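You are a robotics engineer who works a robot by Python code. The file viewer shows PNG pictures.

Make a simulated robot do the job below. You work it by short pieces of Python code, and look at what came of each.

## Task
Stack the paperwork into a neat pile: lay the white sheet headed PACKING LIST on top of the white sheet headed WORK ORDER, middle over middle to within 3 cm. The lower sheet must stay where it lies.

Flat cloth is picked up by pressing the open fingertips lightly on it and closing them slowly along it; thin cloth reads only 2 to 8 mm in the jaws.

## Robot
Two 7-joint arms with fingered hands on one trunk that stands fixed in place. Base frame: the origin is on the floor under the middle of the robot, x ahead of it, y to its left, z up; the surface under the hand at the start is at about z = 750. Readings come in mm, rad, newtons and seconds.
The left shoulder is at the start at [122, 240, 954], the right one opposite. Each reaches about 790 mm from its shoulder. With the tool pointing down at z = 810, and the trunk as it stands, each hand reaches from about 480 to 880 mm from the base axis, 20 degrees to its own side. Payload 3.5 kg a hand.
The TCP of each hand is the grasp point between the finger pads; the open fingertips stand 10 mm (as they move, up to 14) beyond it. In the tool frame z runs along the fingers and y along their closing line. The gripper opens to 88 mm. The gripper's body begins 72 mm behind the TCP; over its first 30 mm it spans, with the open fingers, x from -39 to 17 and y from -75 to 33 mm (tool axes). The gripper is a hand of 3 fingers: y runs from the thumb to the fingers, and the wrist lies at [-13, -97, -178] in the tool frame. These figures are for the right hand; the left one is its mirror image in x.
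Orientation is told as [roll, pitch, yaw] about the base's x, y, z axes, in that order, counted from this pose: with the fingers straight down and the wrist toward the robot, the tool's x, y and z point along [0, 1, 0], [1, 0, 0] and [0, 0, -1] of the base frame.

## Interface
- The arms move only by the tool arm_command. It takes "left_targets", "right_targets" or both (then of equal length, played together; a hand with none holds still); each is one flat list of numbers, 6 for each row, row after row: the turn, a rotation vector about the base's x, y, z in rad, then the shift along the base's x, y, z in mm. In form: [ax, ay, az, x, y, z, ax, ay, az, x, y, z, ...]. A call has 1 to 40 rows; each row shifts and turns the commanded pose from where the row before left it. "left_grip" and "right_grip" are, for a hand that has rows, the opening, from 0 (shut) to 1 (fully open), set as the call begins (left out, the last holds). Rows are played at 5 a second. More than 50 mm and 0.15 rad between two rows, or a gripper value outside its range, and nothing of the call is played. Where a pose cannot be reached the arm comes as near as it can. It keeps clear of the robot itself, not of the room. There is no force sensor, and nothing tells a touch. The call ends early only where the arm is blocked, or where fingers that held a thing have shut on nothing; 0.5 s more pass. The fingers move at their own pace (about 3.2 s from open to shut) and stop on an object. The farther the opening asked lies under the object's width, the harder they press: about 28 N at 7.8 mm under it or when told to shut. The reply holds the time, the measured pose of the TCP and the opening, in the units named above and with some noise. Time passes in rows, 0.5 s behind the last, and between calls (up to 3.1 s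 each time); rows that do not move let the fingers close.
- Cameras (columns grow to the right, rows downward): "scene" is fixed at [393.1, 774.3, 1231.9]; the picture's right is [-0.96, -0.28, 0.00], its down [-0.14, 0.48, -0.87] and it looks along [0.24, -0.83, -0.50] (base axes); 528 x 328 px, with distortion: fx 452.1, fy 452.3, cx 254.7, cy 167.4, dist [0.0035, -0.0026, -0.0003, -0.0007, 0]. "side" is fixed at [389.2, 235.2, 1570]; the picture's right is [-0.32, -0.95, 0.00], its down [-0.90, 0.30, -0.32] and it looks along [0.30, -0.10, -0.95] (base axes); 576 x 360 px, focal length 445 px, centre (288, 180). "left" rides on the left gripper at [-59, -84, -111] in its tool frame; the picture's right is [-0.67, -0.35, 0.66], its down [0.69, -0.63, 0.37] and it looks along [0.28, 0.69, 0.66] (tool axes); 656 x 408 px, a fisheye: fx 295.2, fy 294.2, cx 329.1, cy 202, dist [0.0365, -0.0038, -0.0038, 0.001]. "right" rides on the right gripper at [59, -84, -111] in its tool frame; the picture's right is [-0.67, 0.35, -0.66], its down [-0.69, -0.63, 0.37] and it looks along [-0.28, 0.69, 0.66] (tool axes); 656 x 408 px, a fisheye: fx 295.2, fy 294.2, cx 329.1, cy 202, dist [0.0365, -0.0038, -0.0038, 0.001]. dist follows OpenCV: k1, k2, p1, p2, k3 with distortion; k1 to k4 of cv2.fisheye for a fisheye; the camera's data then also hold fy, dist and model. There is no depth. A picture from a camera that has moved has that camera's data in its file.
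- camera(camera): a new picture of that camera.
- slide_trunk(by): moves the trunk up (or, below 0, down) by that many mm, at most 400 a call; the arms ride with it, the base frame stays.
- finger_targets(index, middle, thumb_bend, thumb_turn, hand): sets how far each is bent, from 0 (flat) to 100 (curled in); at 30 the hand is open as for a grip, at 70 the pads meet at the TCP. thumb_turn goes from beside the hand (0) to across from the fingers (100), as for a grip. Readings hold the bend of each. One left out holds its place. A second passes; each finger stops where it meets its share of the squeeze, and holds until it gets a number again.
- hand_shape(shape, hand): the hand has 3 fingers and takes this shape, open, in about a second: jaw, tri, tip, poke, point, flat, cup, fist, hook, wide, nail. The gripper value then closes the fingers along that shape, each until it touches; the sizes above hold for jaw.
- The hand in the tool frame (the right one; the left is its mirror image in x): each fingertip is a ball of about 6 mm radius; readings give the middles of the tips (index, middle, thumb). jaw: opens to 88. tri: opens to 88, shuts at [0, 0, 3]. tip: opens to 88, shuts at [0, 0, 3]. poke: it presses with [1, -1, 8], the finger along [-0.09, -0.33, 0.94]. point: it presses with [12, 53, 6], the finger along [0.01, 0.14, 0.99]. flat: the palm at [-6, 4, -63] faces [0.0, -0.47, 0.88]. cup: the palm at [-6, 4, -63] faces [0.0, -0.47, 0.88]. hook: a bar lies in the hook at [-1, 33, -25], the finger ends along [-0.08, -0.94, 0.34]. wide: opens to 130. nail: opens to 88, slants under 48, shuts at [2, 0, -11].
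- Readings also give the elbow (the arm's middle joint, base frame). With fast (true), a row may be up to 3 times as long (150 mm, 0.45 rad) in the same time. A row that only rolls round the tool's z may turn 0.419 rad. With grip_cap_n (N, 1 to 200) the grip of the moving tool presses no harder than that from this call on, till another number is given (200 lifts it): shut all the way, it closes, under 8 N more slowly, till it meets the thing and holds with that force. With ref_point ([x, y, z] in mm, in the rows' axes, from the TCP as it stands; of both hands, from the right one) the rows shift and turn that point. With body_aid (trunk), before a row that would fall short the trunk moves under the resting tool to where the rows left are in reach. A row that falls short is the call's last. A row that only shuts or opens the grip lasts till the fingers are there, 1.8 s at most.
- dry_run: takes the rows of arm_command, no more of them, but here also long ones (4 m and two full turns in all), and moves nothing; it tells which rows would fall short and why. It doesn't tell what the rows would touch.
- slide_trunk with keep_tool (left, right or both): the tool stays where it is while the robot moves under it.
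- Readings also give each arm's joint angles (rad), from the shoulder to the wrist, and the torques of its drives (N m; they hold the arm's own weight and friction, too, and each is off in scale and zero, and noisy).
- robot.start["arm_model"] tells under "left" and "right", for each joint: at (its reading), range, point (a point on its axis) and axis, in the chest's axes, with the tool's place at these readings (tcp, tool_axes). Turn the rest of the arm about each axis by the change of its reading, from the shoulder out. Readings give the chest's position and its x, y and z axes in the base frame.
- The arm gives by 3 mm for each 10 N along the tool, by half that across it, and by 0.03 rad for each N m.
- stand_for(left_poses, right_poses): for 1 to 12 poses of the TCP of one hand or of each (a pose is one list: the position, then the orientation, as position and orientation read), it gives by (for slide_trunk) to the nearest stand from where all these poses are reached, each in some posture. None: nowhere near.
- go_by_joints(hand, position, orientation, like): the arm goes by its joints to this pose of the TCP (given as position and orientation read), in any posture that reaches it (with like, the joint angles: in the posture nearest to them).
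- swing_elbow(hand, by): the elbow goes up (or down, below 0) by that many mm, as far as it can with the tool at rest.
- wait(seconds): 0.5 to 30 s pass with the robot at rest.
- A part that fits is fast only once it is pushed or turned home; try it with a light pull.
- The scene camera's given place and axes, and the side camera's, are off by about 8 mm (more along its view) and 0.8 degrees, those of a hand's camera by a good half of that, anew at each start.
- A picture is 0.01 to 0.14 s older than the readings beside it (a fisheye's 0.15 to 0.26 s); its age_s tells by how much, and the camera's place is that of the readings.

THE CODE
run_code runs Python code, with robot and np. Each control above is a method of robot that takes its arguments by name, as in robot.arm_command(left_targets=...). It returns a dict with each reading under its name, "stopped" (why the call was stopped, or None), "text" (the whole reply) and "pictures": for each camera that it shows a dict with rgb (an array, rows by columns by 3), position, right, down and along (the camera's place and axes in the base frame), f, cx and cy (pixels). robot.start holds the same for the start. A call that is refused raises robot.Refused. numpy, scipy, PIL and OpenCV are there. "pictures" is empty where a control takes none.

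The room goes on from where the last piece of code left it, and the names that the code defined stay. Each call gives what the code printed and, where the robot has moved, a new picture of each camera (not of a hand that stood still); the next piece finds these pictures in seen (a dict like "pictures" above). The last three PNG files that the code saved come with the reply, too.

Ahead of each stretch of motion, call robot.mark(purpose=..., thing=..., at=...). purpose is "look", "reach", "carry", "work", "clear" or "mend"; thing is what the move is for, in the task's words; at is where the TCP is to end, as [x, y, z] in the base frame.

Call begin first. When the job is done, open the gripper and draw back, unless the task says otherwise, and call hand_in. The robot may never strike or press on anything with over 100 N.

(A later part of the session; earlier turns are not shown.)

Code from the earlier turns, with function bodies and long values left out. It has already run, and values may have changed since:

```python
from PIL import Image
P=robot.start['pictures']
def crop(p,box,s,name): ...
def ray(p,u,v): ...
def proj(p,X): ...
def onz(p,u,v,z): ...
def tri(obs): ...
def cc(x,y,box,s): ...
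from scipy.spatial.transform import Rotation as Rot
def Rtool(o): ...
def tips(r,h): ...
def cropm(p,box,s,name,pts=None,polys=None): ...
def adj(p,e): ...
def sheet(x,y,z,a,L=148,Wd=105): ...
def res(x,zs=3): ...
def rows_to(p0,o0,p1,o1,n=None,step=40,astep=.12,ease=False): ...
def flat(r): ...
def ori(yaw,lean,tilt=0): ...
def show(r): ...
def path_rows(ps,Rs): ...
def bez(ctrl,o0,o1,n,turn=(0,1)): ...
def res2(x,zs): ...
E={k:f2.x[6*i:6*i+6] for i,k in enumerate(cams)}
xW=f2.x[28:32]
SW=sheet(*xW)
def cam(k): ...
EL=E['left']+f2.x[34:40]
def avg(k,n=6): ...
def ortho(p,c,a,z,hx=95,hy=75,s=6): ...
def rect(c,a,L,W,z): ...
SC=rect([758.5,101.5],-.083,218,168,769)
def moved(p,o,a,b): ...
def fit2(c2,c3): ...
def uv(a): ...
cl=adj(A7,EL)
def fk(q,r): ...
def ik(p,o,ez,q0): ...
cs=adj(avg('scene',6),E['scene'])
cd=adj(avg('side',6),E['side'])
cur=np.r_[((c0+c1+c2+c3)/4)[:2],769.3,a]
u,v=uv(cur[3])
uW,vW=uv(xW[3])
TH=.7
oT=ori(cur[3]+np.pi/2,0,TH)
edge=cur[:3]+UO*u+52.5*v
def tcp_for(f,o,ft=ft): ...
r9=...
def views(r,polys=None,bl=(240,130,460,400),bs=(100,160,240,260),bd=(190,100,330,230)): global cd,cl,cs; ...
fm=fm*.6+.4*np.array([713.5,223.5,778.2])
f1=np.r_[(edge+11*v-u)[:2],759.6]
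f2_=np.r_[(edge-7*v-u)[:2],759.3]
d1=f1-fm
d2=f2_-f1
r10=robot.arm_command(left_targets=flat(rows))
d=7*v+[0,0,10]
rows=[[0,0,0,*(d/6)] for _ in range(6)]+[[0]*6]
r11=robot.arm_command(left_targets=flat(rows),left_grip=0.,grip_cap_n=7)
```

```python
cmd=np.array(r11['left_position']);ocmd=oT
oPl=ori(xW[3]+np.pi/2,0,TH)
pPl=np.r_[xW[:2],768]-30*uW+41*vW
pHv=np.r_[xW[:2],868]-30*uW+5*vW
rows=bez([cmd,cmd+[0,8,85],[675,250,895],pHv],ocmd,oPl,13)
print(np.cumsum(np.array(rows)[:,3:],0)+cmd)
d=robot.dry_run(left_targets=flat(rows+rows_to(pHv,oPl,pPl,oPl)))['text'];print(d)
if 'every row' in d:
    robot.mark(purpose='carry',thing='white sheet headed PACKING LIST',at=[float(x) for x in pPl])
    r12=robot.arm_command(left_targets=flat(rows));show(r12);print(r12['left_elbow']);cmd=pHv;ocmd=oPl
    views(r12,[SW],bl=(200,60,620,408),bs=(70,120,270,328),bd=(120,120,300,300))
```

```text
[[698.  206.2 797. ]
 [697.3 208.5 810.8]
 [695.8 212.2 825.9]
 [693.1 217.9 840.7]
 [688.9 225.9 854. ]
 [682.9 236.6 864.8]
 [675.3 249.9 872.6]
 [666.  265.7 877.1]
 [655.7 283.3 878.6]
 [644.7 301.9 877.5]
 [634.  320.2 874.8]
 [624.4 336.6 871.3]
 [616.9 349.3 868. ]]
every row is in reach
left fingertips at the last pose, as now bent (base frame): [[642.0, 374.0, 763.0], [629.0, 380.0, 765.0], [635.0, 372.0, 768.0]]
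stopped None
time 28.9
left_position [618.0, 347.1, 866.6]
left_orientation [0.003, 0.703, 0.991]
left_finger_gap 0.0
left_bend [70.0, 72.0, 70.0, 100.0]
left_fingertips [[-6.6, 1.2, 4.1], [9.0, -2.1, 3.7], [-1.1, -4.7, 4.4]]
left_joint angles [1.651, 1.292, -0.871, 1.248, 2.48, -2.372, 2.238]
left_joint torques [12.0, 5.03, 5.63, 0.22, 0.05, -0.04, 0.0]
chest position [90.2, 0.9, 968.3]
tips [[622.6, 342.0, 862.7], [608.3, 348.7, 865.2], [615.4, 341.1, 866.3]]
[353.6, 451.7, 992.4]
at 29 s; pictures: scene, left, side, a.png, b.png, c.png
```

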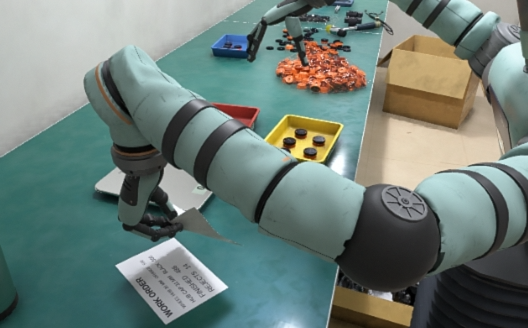

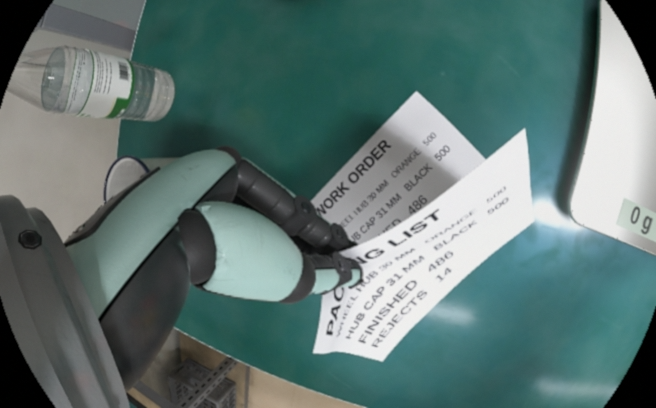

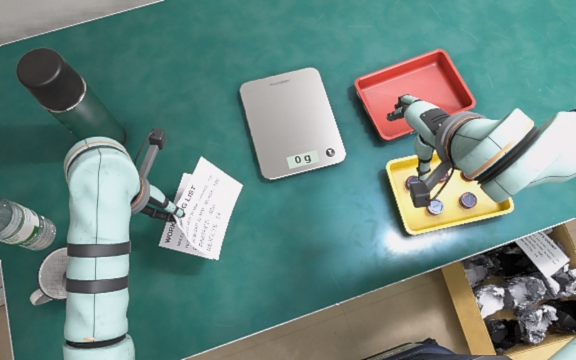

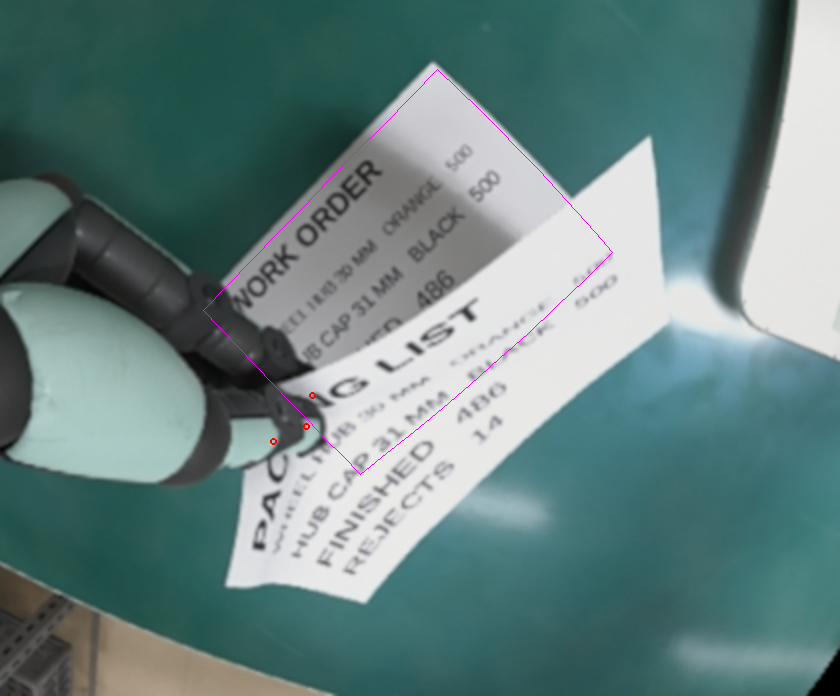

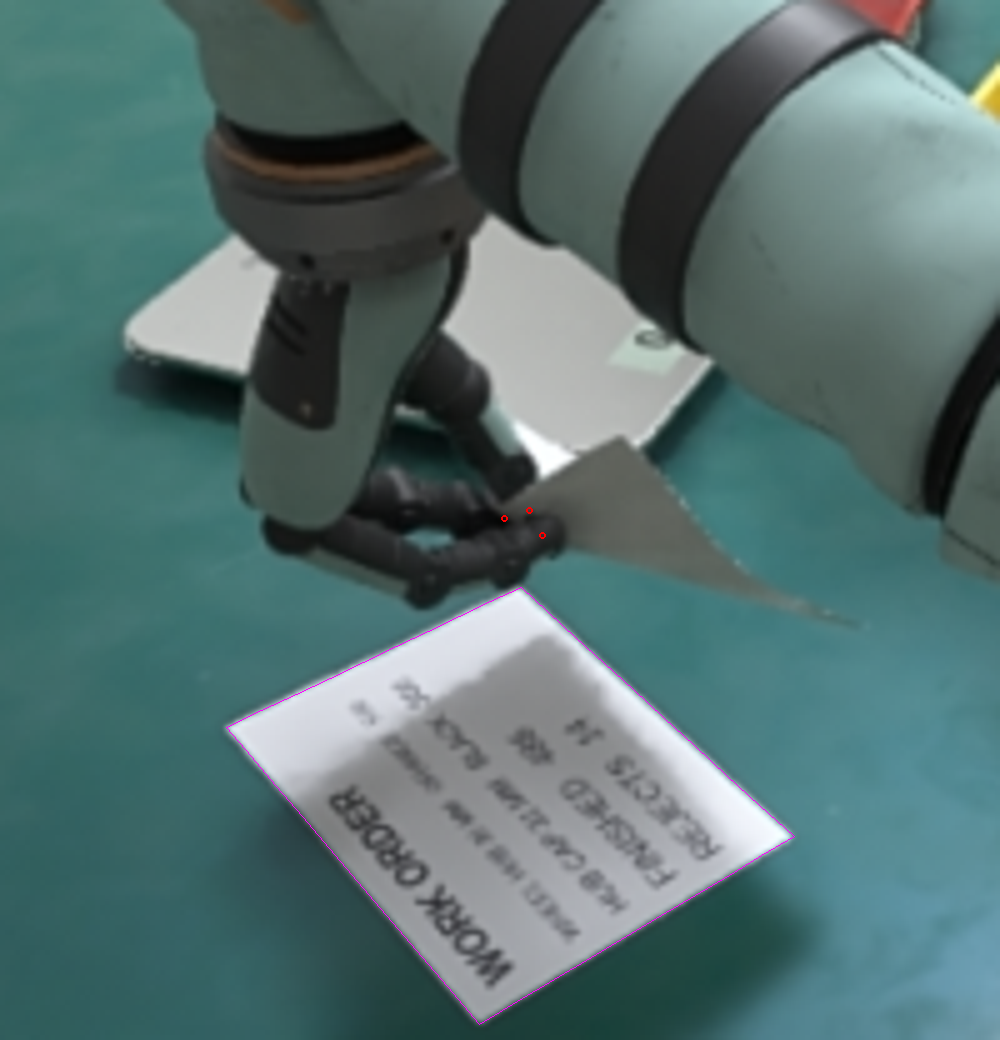

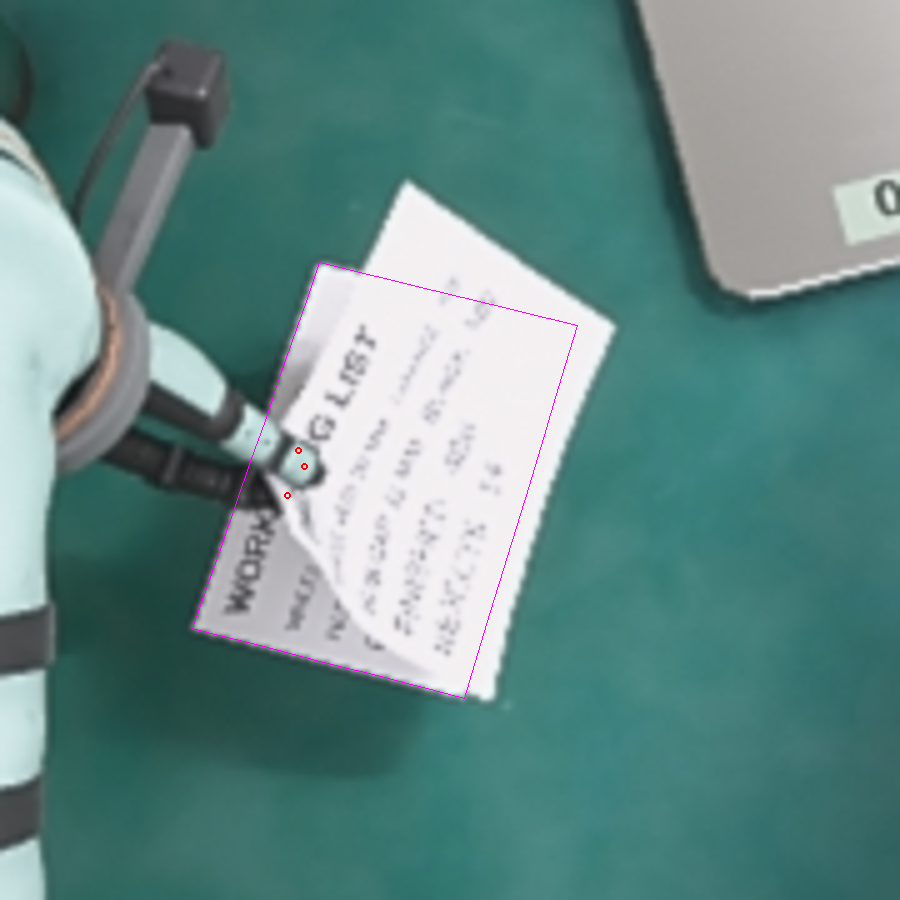

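```python
bl=(200,60);bs=(70,120);bd=(120,120)
def loc(X): d=np.array(X)-np.r_[xW[:2],751];return np.array([d@uW,d@vW,d[2]])
h1=tri([(cl,*cc(651,134,bl,2)),(cd,*cc(406,179,bd,5))])
h2=tri([(cl,*cc(669,321,bl,2)),(cd,*cc(616,326,bd,5))])
h3=tri([(cl,*cc(367,604,bl,2)),(cd,*cc(493,702,bd,5)),(cs,*cc(866,627,bs,5))])
h0=tri([(cl,*cc(225,587,bl,2)),(cs,*cc(622,435,bs,5))])
for h in (h0,h1,h2,h3): print(h,loc(h[0]))
print(np.linalg.norm(h1[0]-h2[0]),np.linalg.norm(h2[0]-h3[0]))
print([loc(t) for t in tips(r12,'left')],loc(r12['left_position']))
```

```text
(array([586. , 345.5, 899.3]), [1.0, 1.0]) [-53.8 -15.1 148.3]
(array([699.2, 282. , 874.2]), [0.9, 0.9]) [ 75.7  -6.5 123.2]
(array([654.3, 230.1, 792.2]), [0.7, 0.7]) [ 66.4 -74.4  41.2]
(array([531.4, 308.7, 820.6]), [0.3, 0.7, 0.6]) [-79.5 -75.7  69.6]
106.9334270429058 148.5907987321678
[array([-21.3,   2. , 111.7]), array([-36.9,  -0.2, 114.2]), array([-26.8,  -2.7, 115.3])] [-27.9   3.8 115.6]
at 29 s; pictures: none, as the robot has not moved
```

```python
from scipy.interpolate import PchipInterpolator
W=np.array([[-27,0,114,0],[-23,17,73,.05],[-28,30,45,.11],[-30.5,36.5,23,.15]])
tt=PchipInterpolator([0,4,7,11],W)(np.arange(12))
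dd=np.diff(tt,axis=0)
rows=[[0,0,q[3],*(q[0]*uW+q[1]*vW+[0,0,q[2]])] for q in dd]
d=robot.dry_run(left_targets=flat(rows))['text'];print(d)
if 'every row' in d:
    r13=robot.arm_command(left_targets=flat(rows));show(r13);print(r13['left_elbow'])
    cmd=cmd+np.array(rows)[:,3:].sum(0);ocmd=ori(xW[3]+np.pi/2+.15,0,TH)
    views(r13,[SW],bl=(200,60,620,408),bs=(90,210,250,328),bd=(140,150,260,280))
```

```text
every row is in reach
left fingertips at the last pose, as now bent (base frame): [[641.0, 377.0, 772.0], [625.0, 381.0, 775.0], [633.0, 375.0, 777.0]]
stopped None
time 31.3
left_position [634.8, 380.7, 776.4]
left_orientation [0.009, 0.7, 1.146]
left_finger_gap 0.0
left_bend [69.0, 72.0, 70.0, 100.0]
left_fingertips [[-6.8, 2.3, 3.4], [9.0, -2.1, 3.7], [-1.1, -4.7, 4.4]]
left_joint angles [1.433, 1.23, -0.775, 1.159, 2.211, -2.145, 2.117]
left_joint torques [12.41, 7.03, 5.25, 0.79, 0.01, -0.03, 0.02]
chest position [90.7, 0.6, 967.5]
tips [[640.8, 377.5, 772.3], [624.9, 380.8, 775.0], [633.1, 374.4, 776.1]]
[353.2, 455.6, 945.2]
at 40 s; pictures: scene, left, side, a.png, b.png, c.png
```

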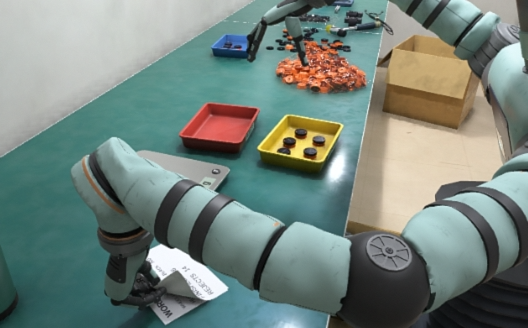

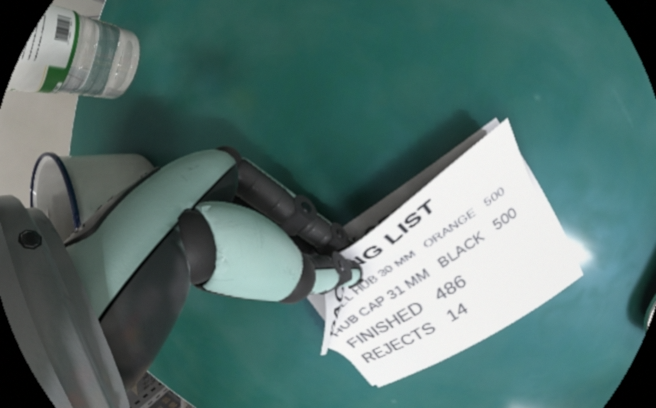

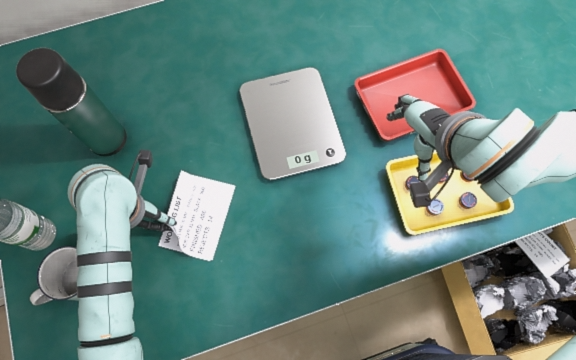

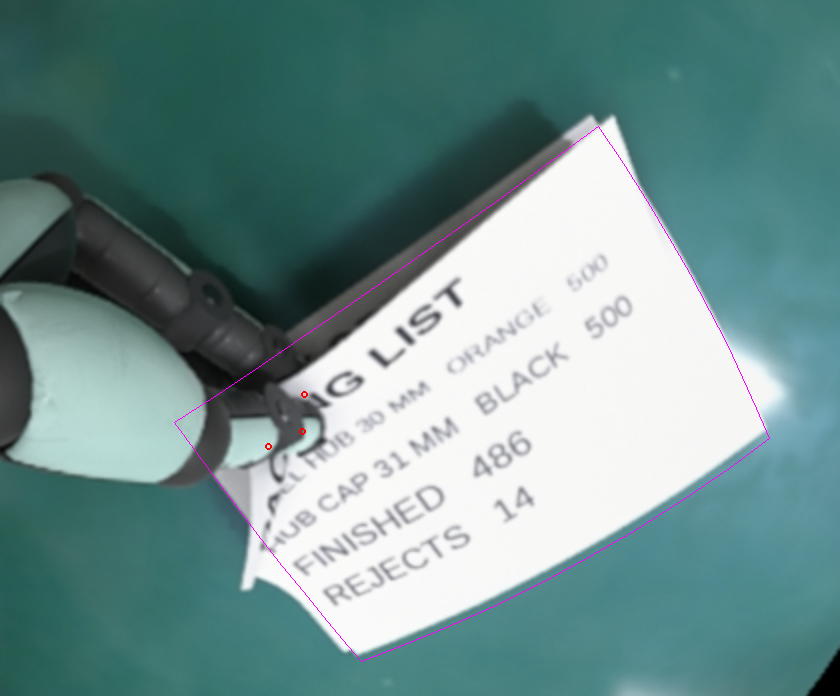

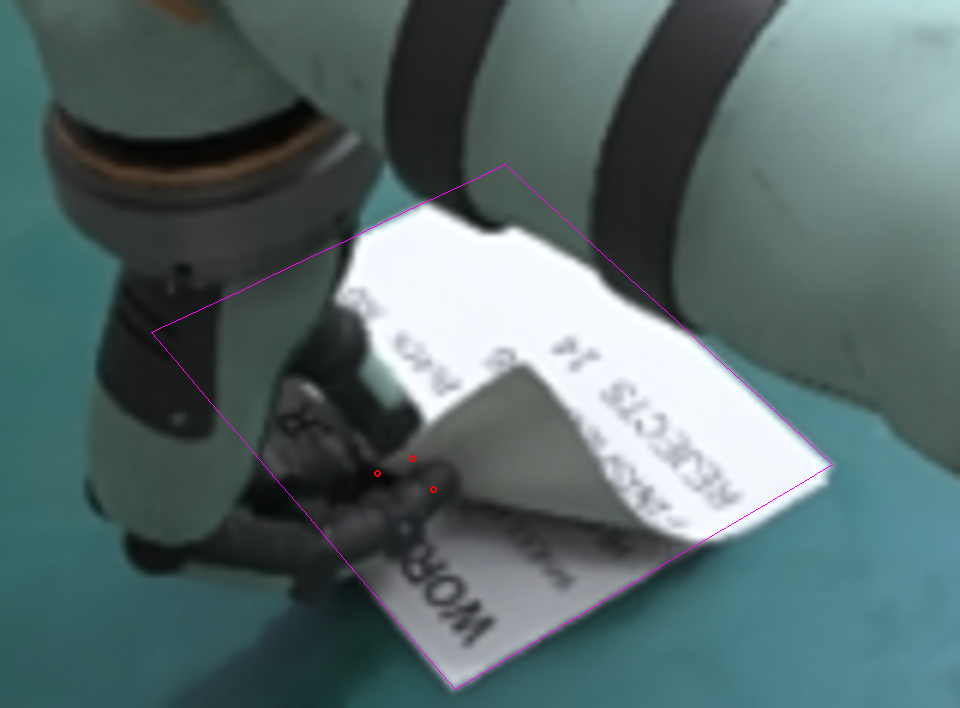

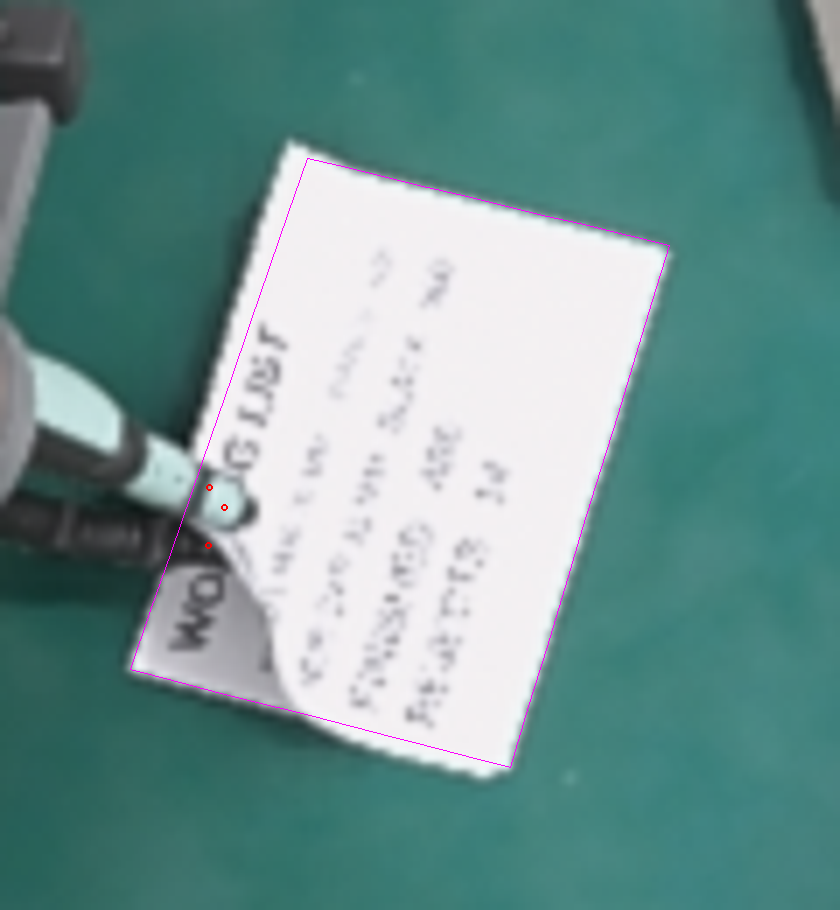

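```python
yawL=xW[3]+np.pi/2+.15
ft0=np.array([1.1,0.1,3.5]);f0=cmd+Rtool(ocmd)@ft0;print(loc(f0))
n=9
fy=[0.1,4,8,12,16,20,23,25,26,26]
th=[.7,.67,.62,.55,.47,.39,.31,.25,.21,.2]
dv=[0,0,1,2.5,5,8,12,17,22,27]
dz=[0,-1.5,-3.5,-5.5,-7.5,-9,-10,-10.5,-10.5,-10.5]
os_=[ori(yawL,0,t) for t in th]
ps=[tcp_for(f0+dv[i]*vW+[0,0,dz[i]],os_[i],np.array([1.1,fy[i],3.5])) for i in range(n+1)]
rows=path_rows(ps,[Rot.from_euler('xyz',o) for o in os_]);print(np.array(ps))
d=robot.dry_run(left_targets=flat(rows))['text'];print(d)
if 'every row' in d:
    robot.mark(purpose='clear',thing='white sheet headed PACKING LIST',at=[float(x) for x in ps[-1]])
    r14=robot.arm_command(left_targets=flat(rows),left_grip=40/130);show(r14);print(r14['left_elbow'],[loc(t) for t in tips(r14,'left')])
    cmd=ps[-1];ocmd=os_[-1]
    views(r14,[SW],bl=(200,60,620,408),bs=(90,210,250,328),bd=(140,150,260,280))
```

```text
[-34.3  39.2  23.3]
[[633.9 381.8 777. ]
 [632.6 378.9 778. ]
 [631.7 376.5 778.3]
 [630.9 374.2 778. ]
 [630.5 372.4 777.1]
 [630.3 370.9 776.1]
 [630.9 370.9 774.6]
 [632.6 372.8 773.3]
 [634.8 375.7 772.6]
 [637.5 379.8 772.4]]
every row is in reach
left fingertips at the last pose, as now bent (base frame): [[646.0, 378.0, 767.0], [629.0, 380.0, 768.0], [637.0, 373.0, 769.0]]
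stopped None
time 44.8
left_position [637.5, 379.7, 770.5]
left_orientation [0.002, 0.205, 1.141]
left_finger_gap 39.7
left_bend [52.0, 52.0, 53.0, 100.0]
left_fingertips [[-4.8, 25.6, 2.7], [9.2, 25.2, 2.8], [0.0, -27.0, 2.0]]
left_joint angles [1.417, 1.269, -0.855, 1.548, 1.796, -2.138, 2.412]
left_joint torques [11.26, 6.58, 5.82, 0.83, -0.23, -0.16, 0.08]
chest position [90.6, 0.6, 967.7]
tips [[652.1, 400.0, 762.6], [639.2, 405.4, 762.6], [626.3, 355.3, 774.0]]
[343.4, 464.4, 945.5] [array([-28.3,  66.7,  11.6]), array([-42. ,  64.2,  11.6]), array([-25.4,  15.2,  23. ])]
at 45 s; pictures: scene, left, side, a.png, b.png, c.png
```

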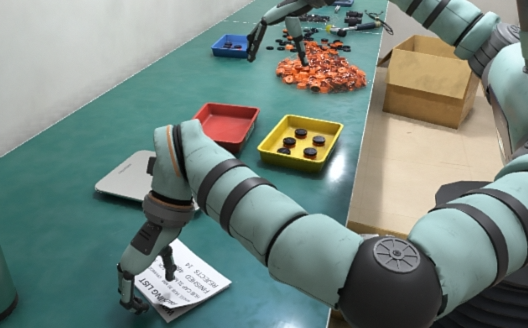

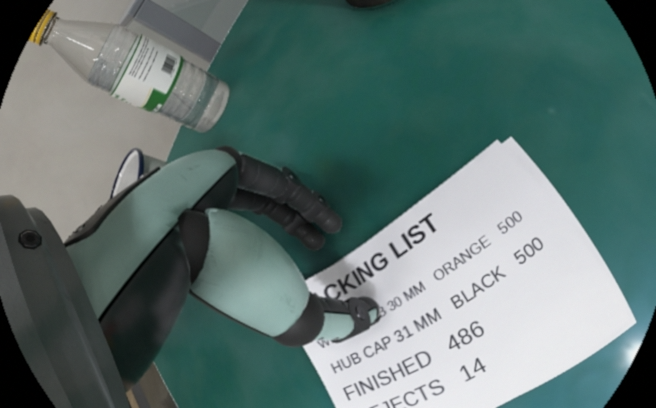

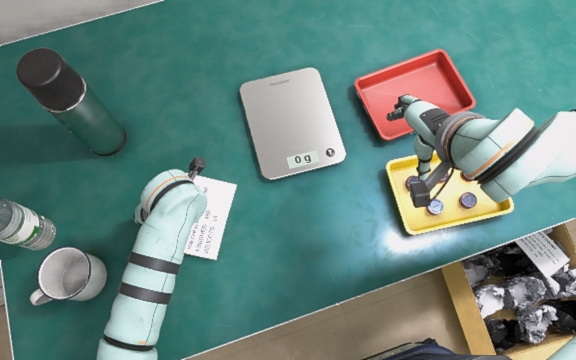

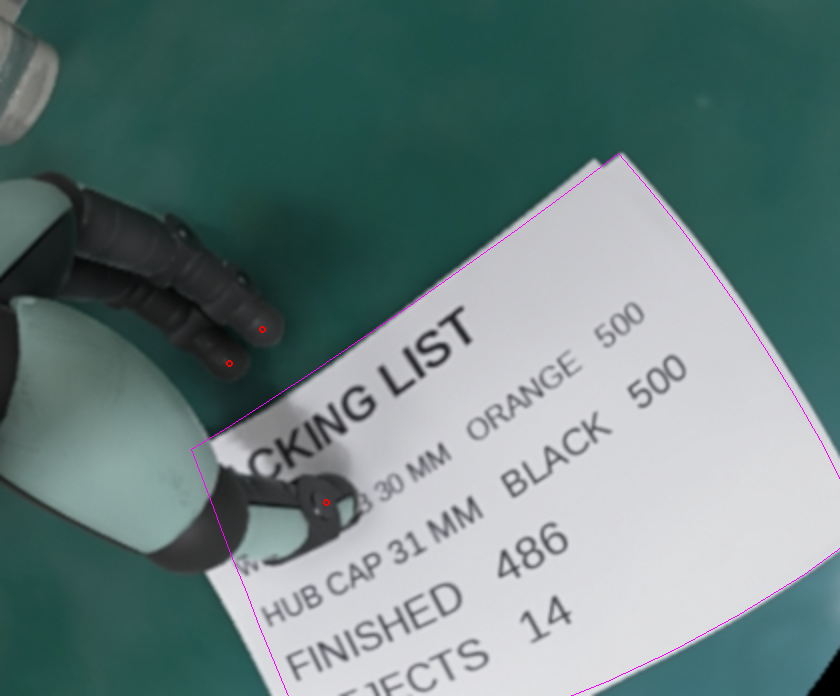

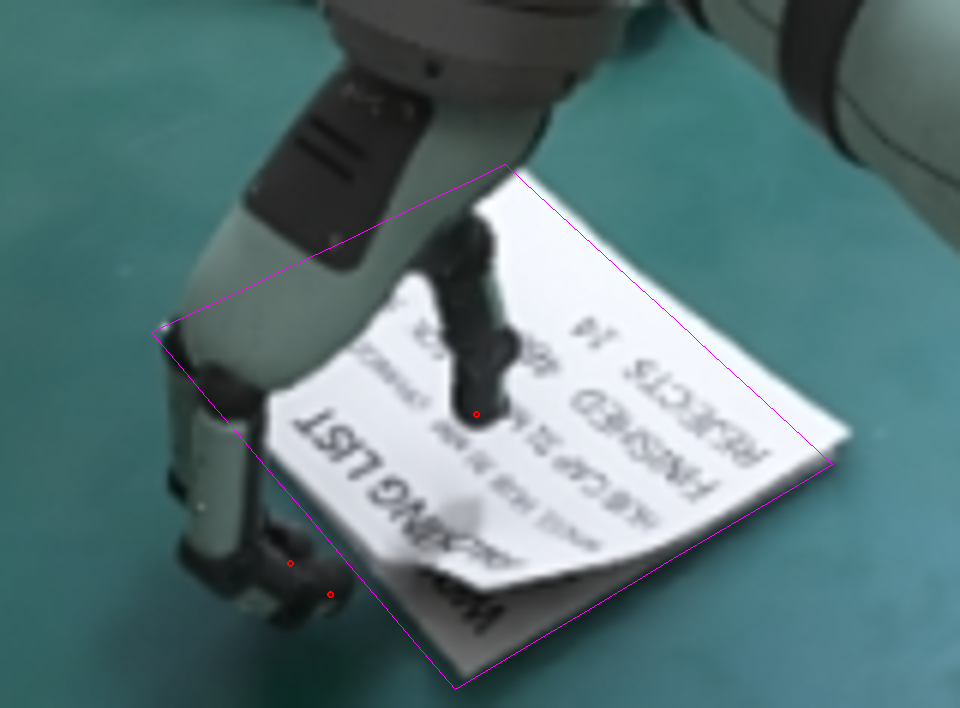

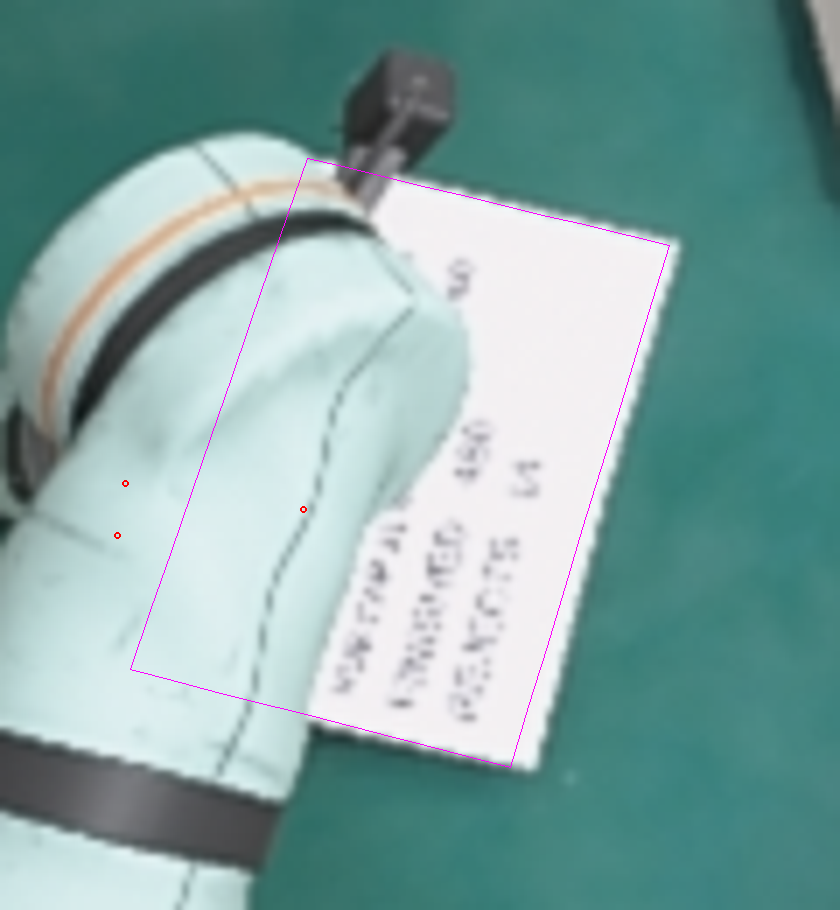

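```python
cs=adj(avg('scene',8),E['scene']);cl=adj(avg('left',4),EL);cr=adj(avg('right',4),E['right'])
cropm(cs,(120,250,240,328),9,'b.png')
cropm(cl,(180,100,656,408),2,'a.png')
cropm(cr,(0,0,220,200),4,'c.png')
for z in (751,760,765,770,775,780): print(z,loc(onz(cs,*cc(484,591,(90,210),6),z)))
print('W c0',loc(onz(cs,*cc(466,681,(90,210),6),751.5)),'W c3',loc(onz(cs,*cc(834,457,(90,210),6),751.5)),'P c3',loc(onz(cs,*cc(853,432,(90,210),6),752)))
print(loc(tri([(cs,*cc(853,432,(90,210),6)),(cd,*cc(535,772,(140,150),7))])[0]),loc(tri([(cs,*cc(521,166,(90,210),6)),(cd,*cc(683,240,(140,150),7))])[0]))
```

```text
751 [-53.5  32.7   0. ]
760 [-61.   36.5   9. ]
765 [-65.2  38.6  14. ]
770 [-69.4  40.7  19. ]
775 [-73.6  42.8  24. ]
780 [-77.8  44.9  29. ]
W c0 [-73.5  49.5   0.5] W c3 [-72.2 -54.2   0.5] P c3 [-69.  -62.6   1. ]
[-73.7 -59.8   6.1] [ 76.  -56.5  -2.5]
at 45 s; pictures: b.png, a.png, c.png
```

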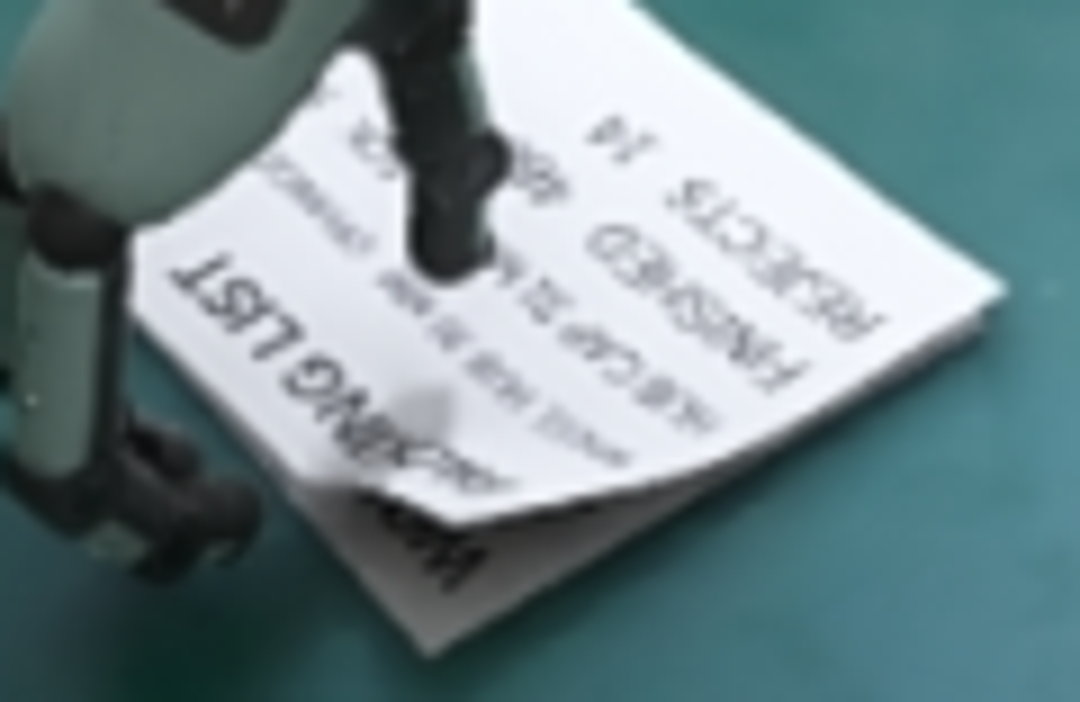

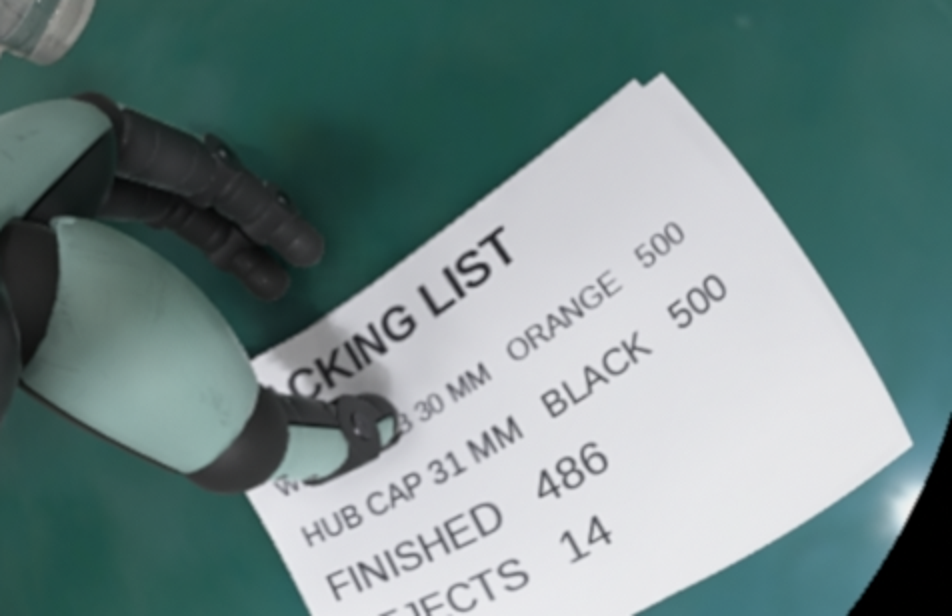

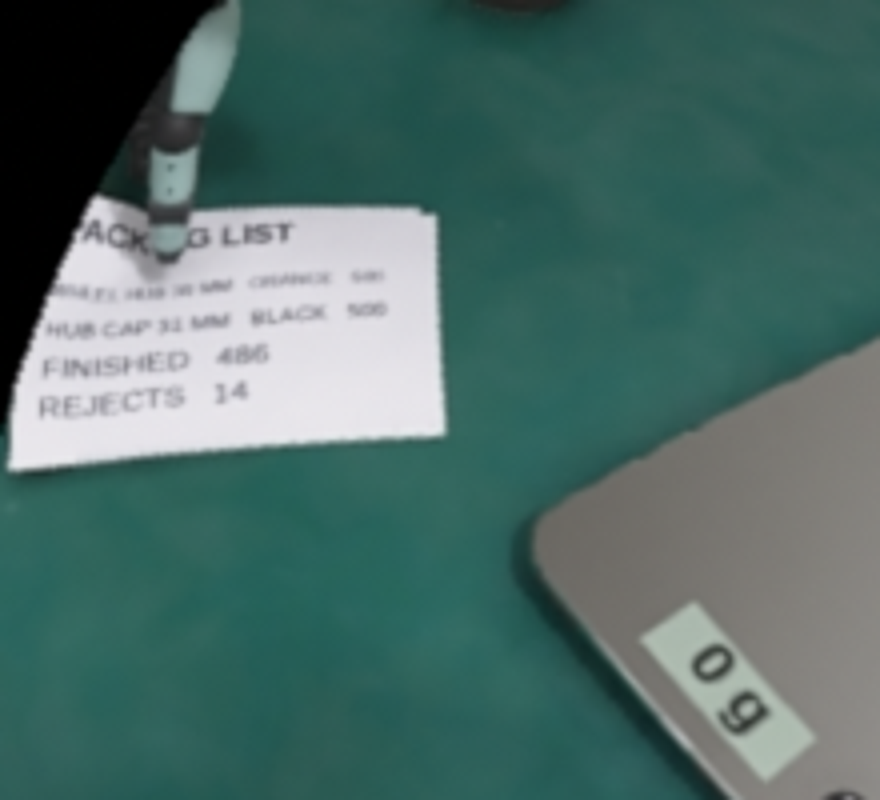

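```python
pR=np.array([520,375,900.]);oR=[0,0,.6]
rows=bez([cmd,cmd+[0,3,90],pR],ocmd,oR,8,turn=(.15,1))
d=robot.dry_run(left_targets=flat(rows))['text'];print(d,np.linalg.norm(np.array(rows)[:,3:],axis=1))
if 'every row' in d:
    robot.mark(purpose='clear',thing='white sheet headed PACKING LIST',at=[float(x) for x in pR])
    r15=robot.arm_command(left_targets=flat(rows),left_grip=.75);show(r15)
    views(r15,[SW],bl=(250,20,656,330),bs=(90,210,250,328),bd=(140,150,260,280))
    cropm(cd,(130,50,370,280),4,'c.png',polys=[SW,SC])
```

```text
every row is in reach
left fingertips at the last pose, as now bent (base frame): [[545.0, 385.0, 897.0], [537.0, 396.0, 897.0], [499.0, 359.0, 898.0]] [14.1 20.  23.7 26.4 28.5 28.9 26.3 19.1]
stopped None
time 47.0
left_position [520.6, 374.2, 899.1]
left_orientation [0.004, 0.002, 0.597]
left_finger_gap 97.9
left_bend [28.0, 27.0, 15.0, 98.0]
left_fingertips [[-4.9, 53.8, -0.7], [10.0, 55.1, 0.9], [0.3, -54.9, -1.7]]
left_joint angles [1.323, 1.829, -0.6, 2.187, 1.918, -1.894, 2.002]
left_joint torques [6.51, 6.22, 5.42, -1.71, -0.24, -0.17, 0.07]
chest position [90.4, 0.6, 967.6]
tips [[567.9, 400.4, 899.7], [560.5, 413.4, 898.1], [475.0, 343.6, 900.9]]
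at 47 s; pictures: scene, left, side, a.png, b.png, c.png
```

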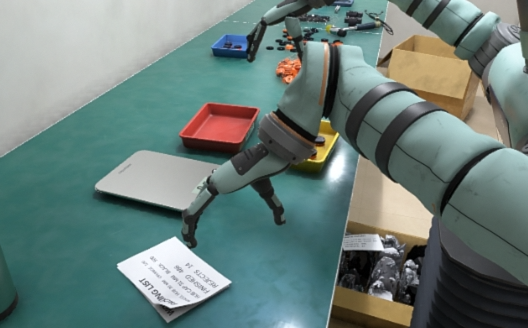

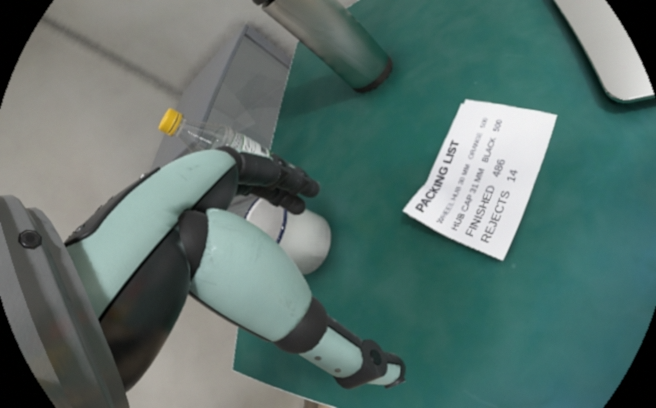

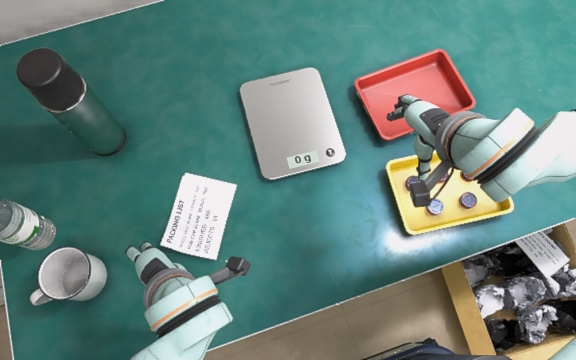

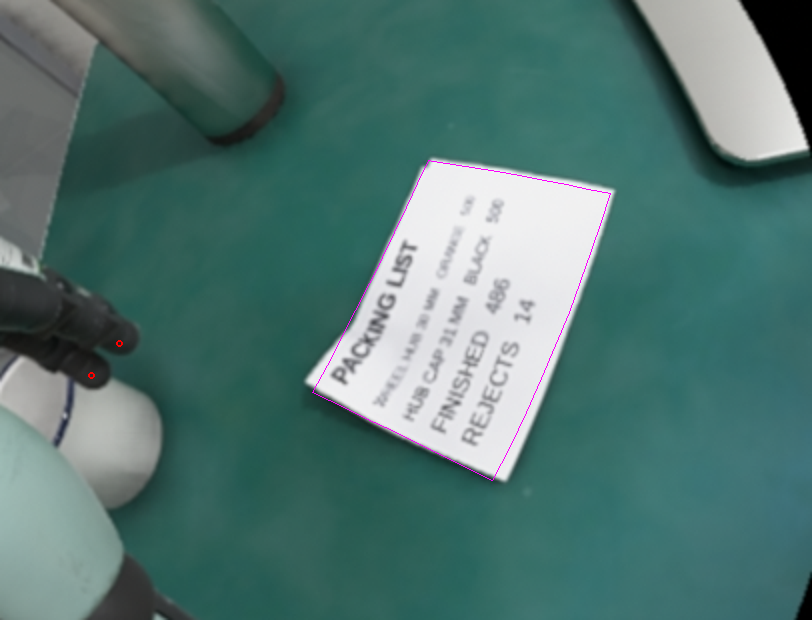

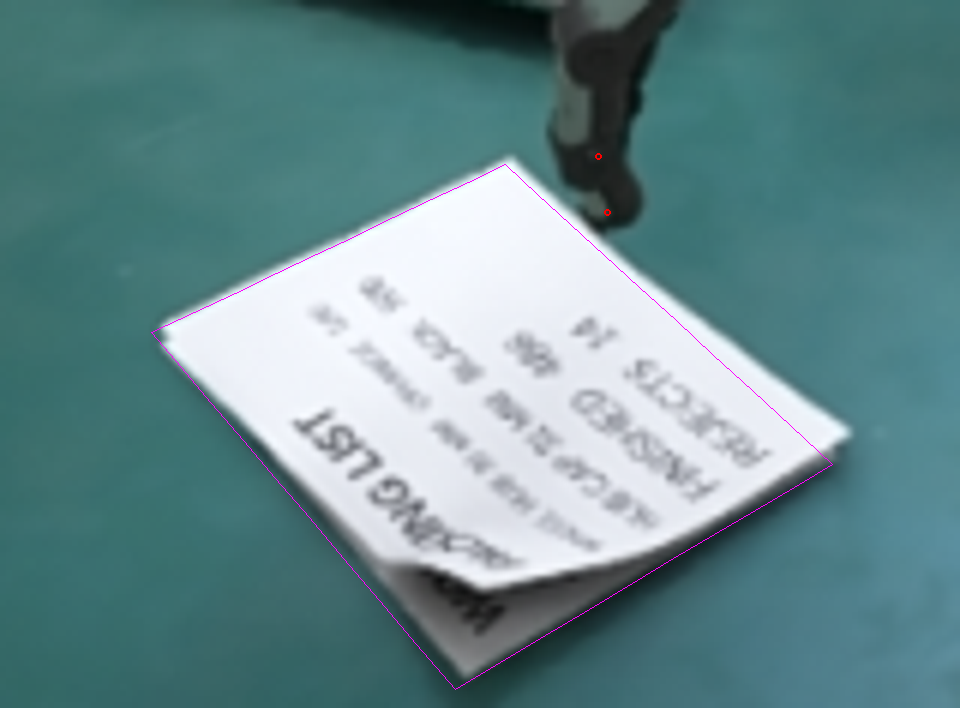

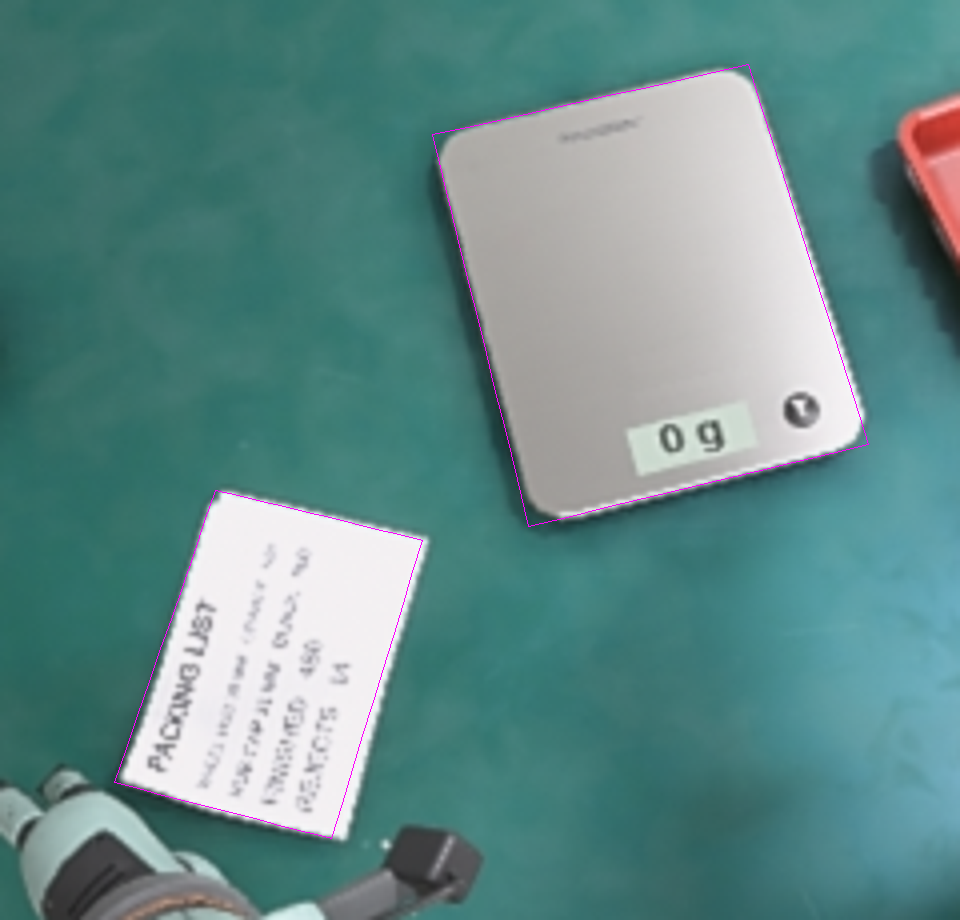

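```python
Ls=[(304,381),(430,157),(616,189),(507,483)];Ss=[(484,591),(157,325),(512,155),(853,432)]
Q=np.array([loc(tri([(cl,*cc(*a_,(250,20),2)),(cs,*cc(*b_,(90,210),6))])[0]) for a_,b_ in zip(Ls,Ss)])
print(Q,'middle',Q.mean(0),(Q[1]+Q[3])/2)
df=np.abs(cd['rgb'].astype(int)-P['side']['rgb'].astype(int)).max(2)
Image.fromarray(np.clip(df*3,0,255).astype(np.uint8)).resize((1152,720)).save('a.png')
```

```text
[[-73.4  43.2  24.6]
 [ 74.6  51.    2.6]
 [ 75.7 -55.2   2.2]
 [-72.6 -59.8   5.5]] middle [ 1.1 -5.2  8.7] [ 1.  -4.4  4. ]
at 47 s; pictures: a.png
```

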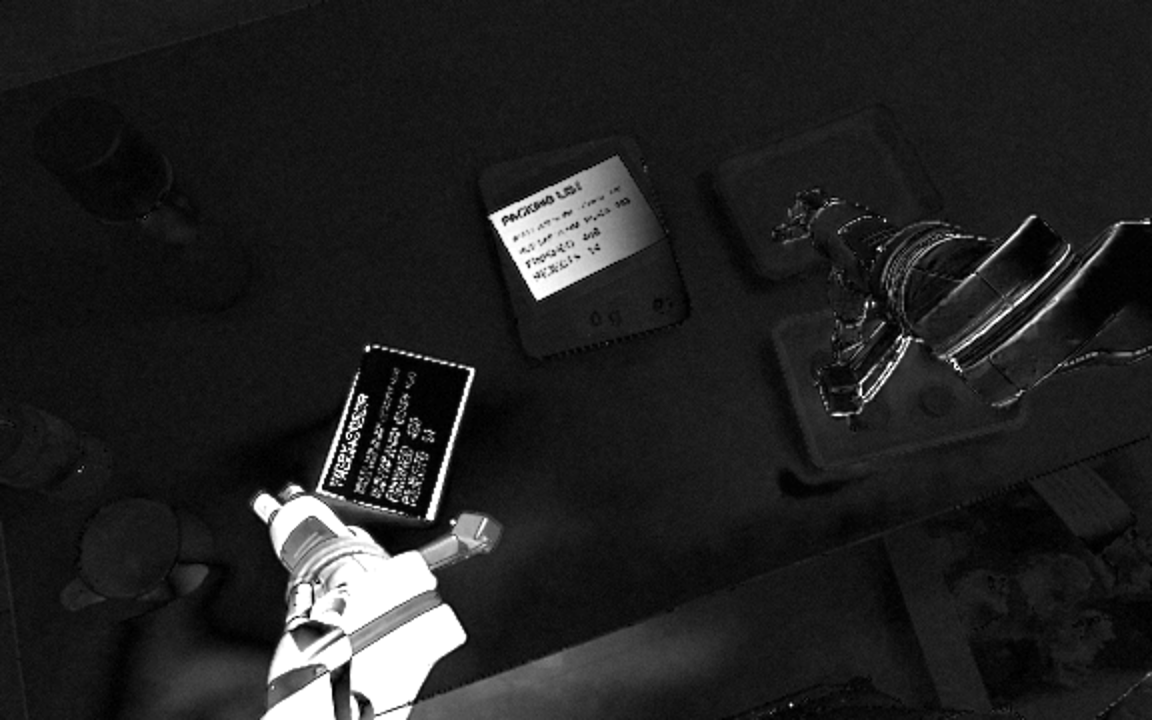

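Request:
hand_in()

```text
Handed in.
```

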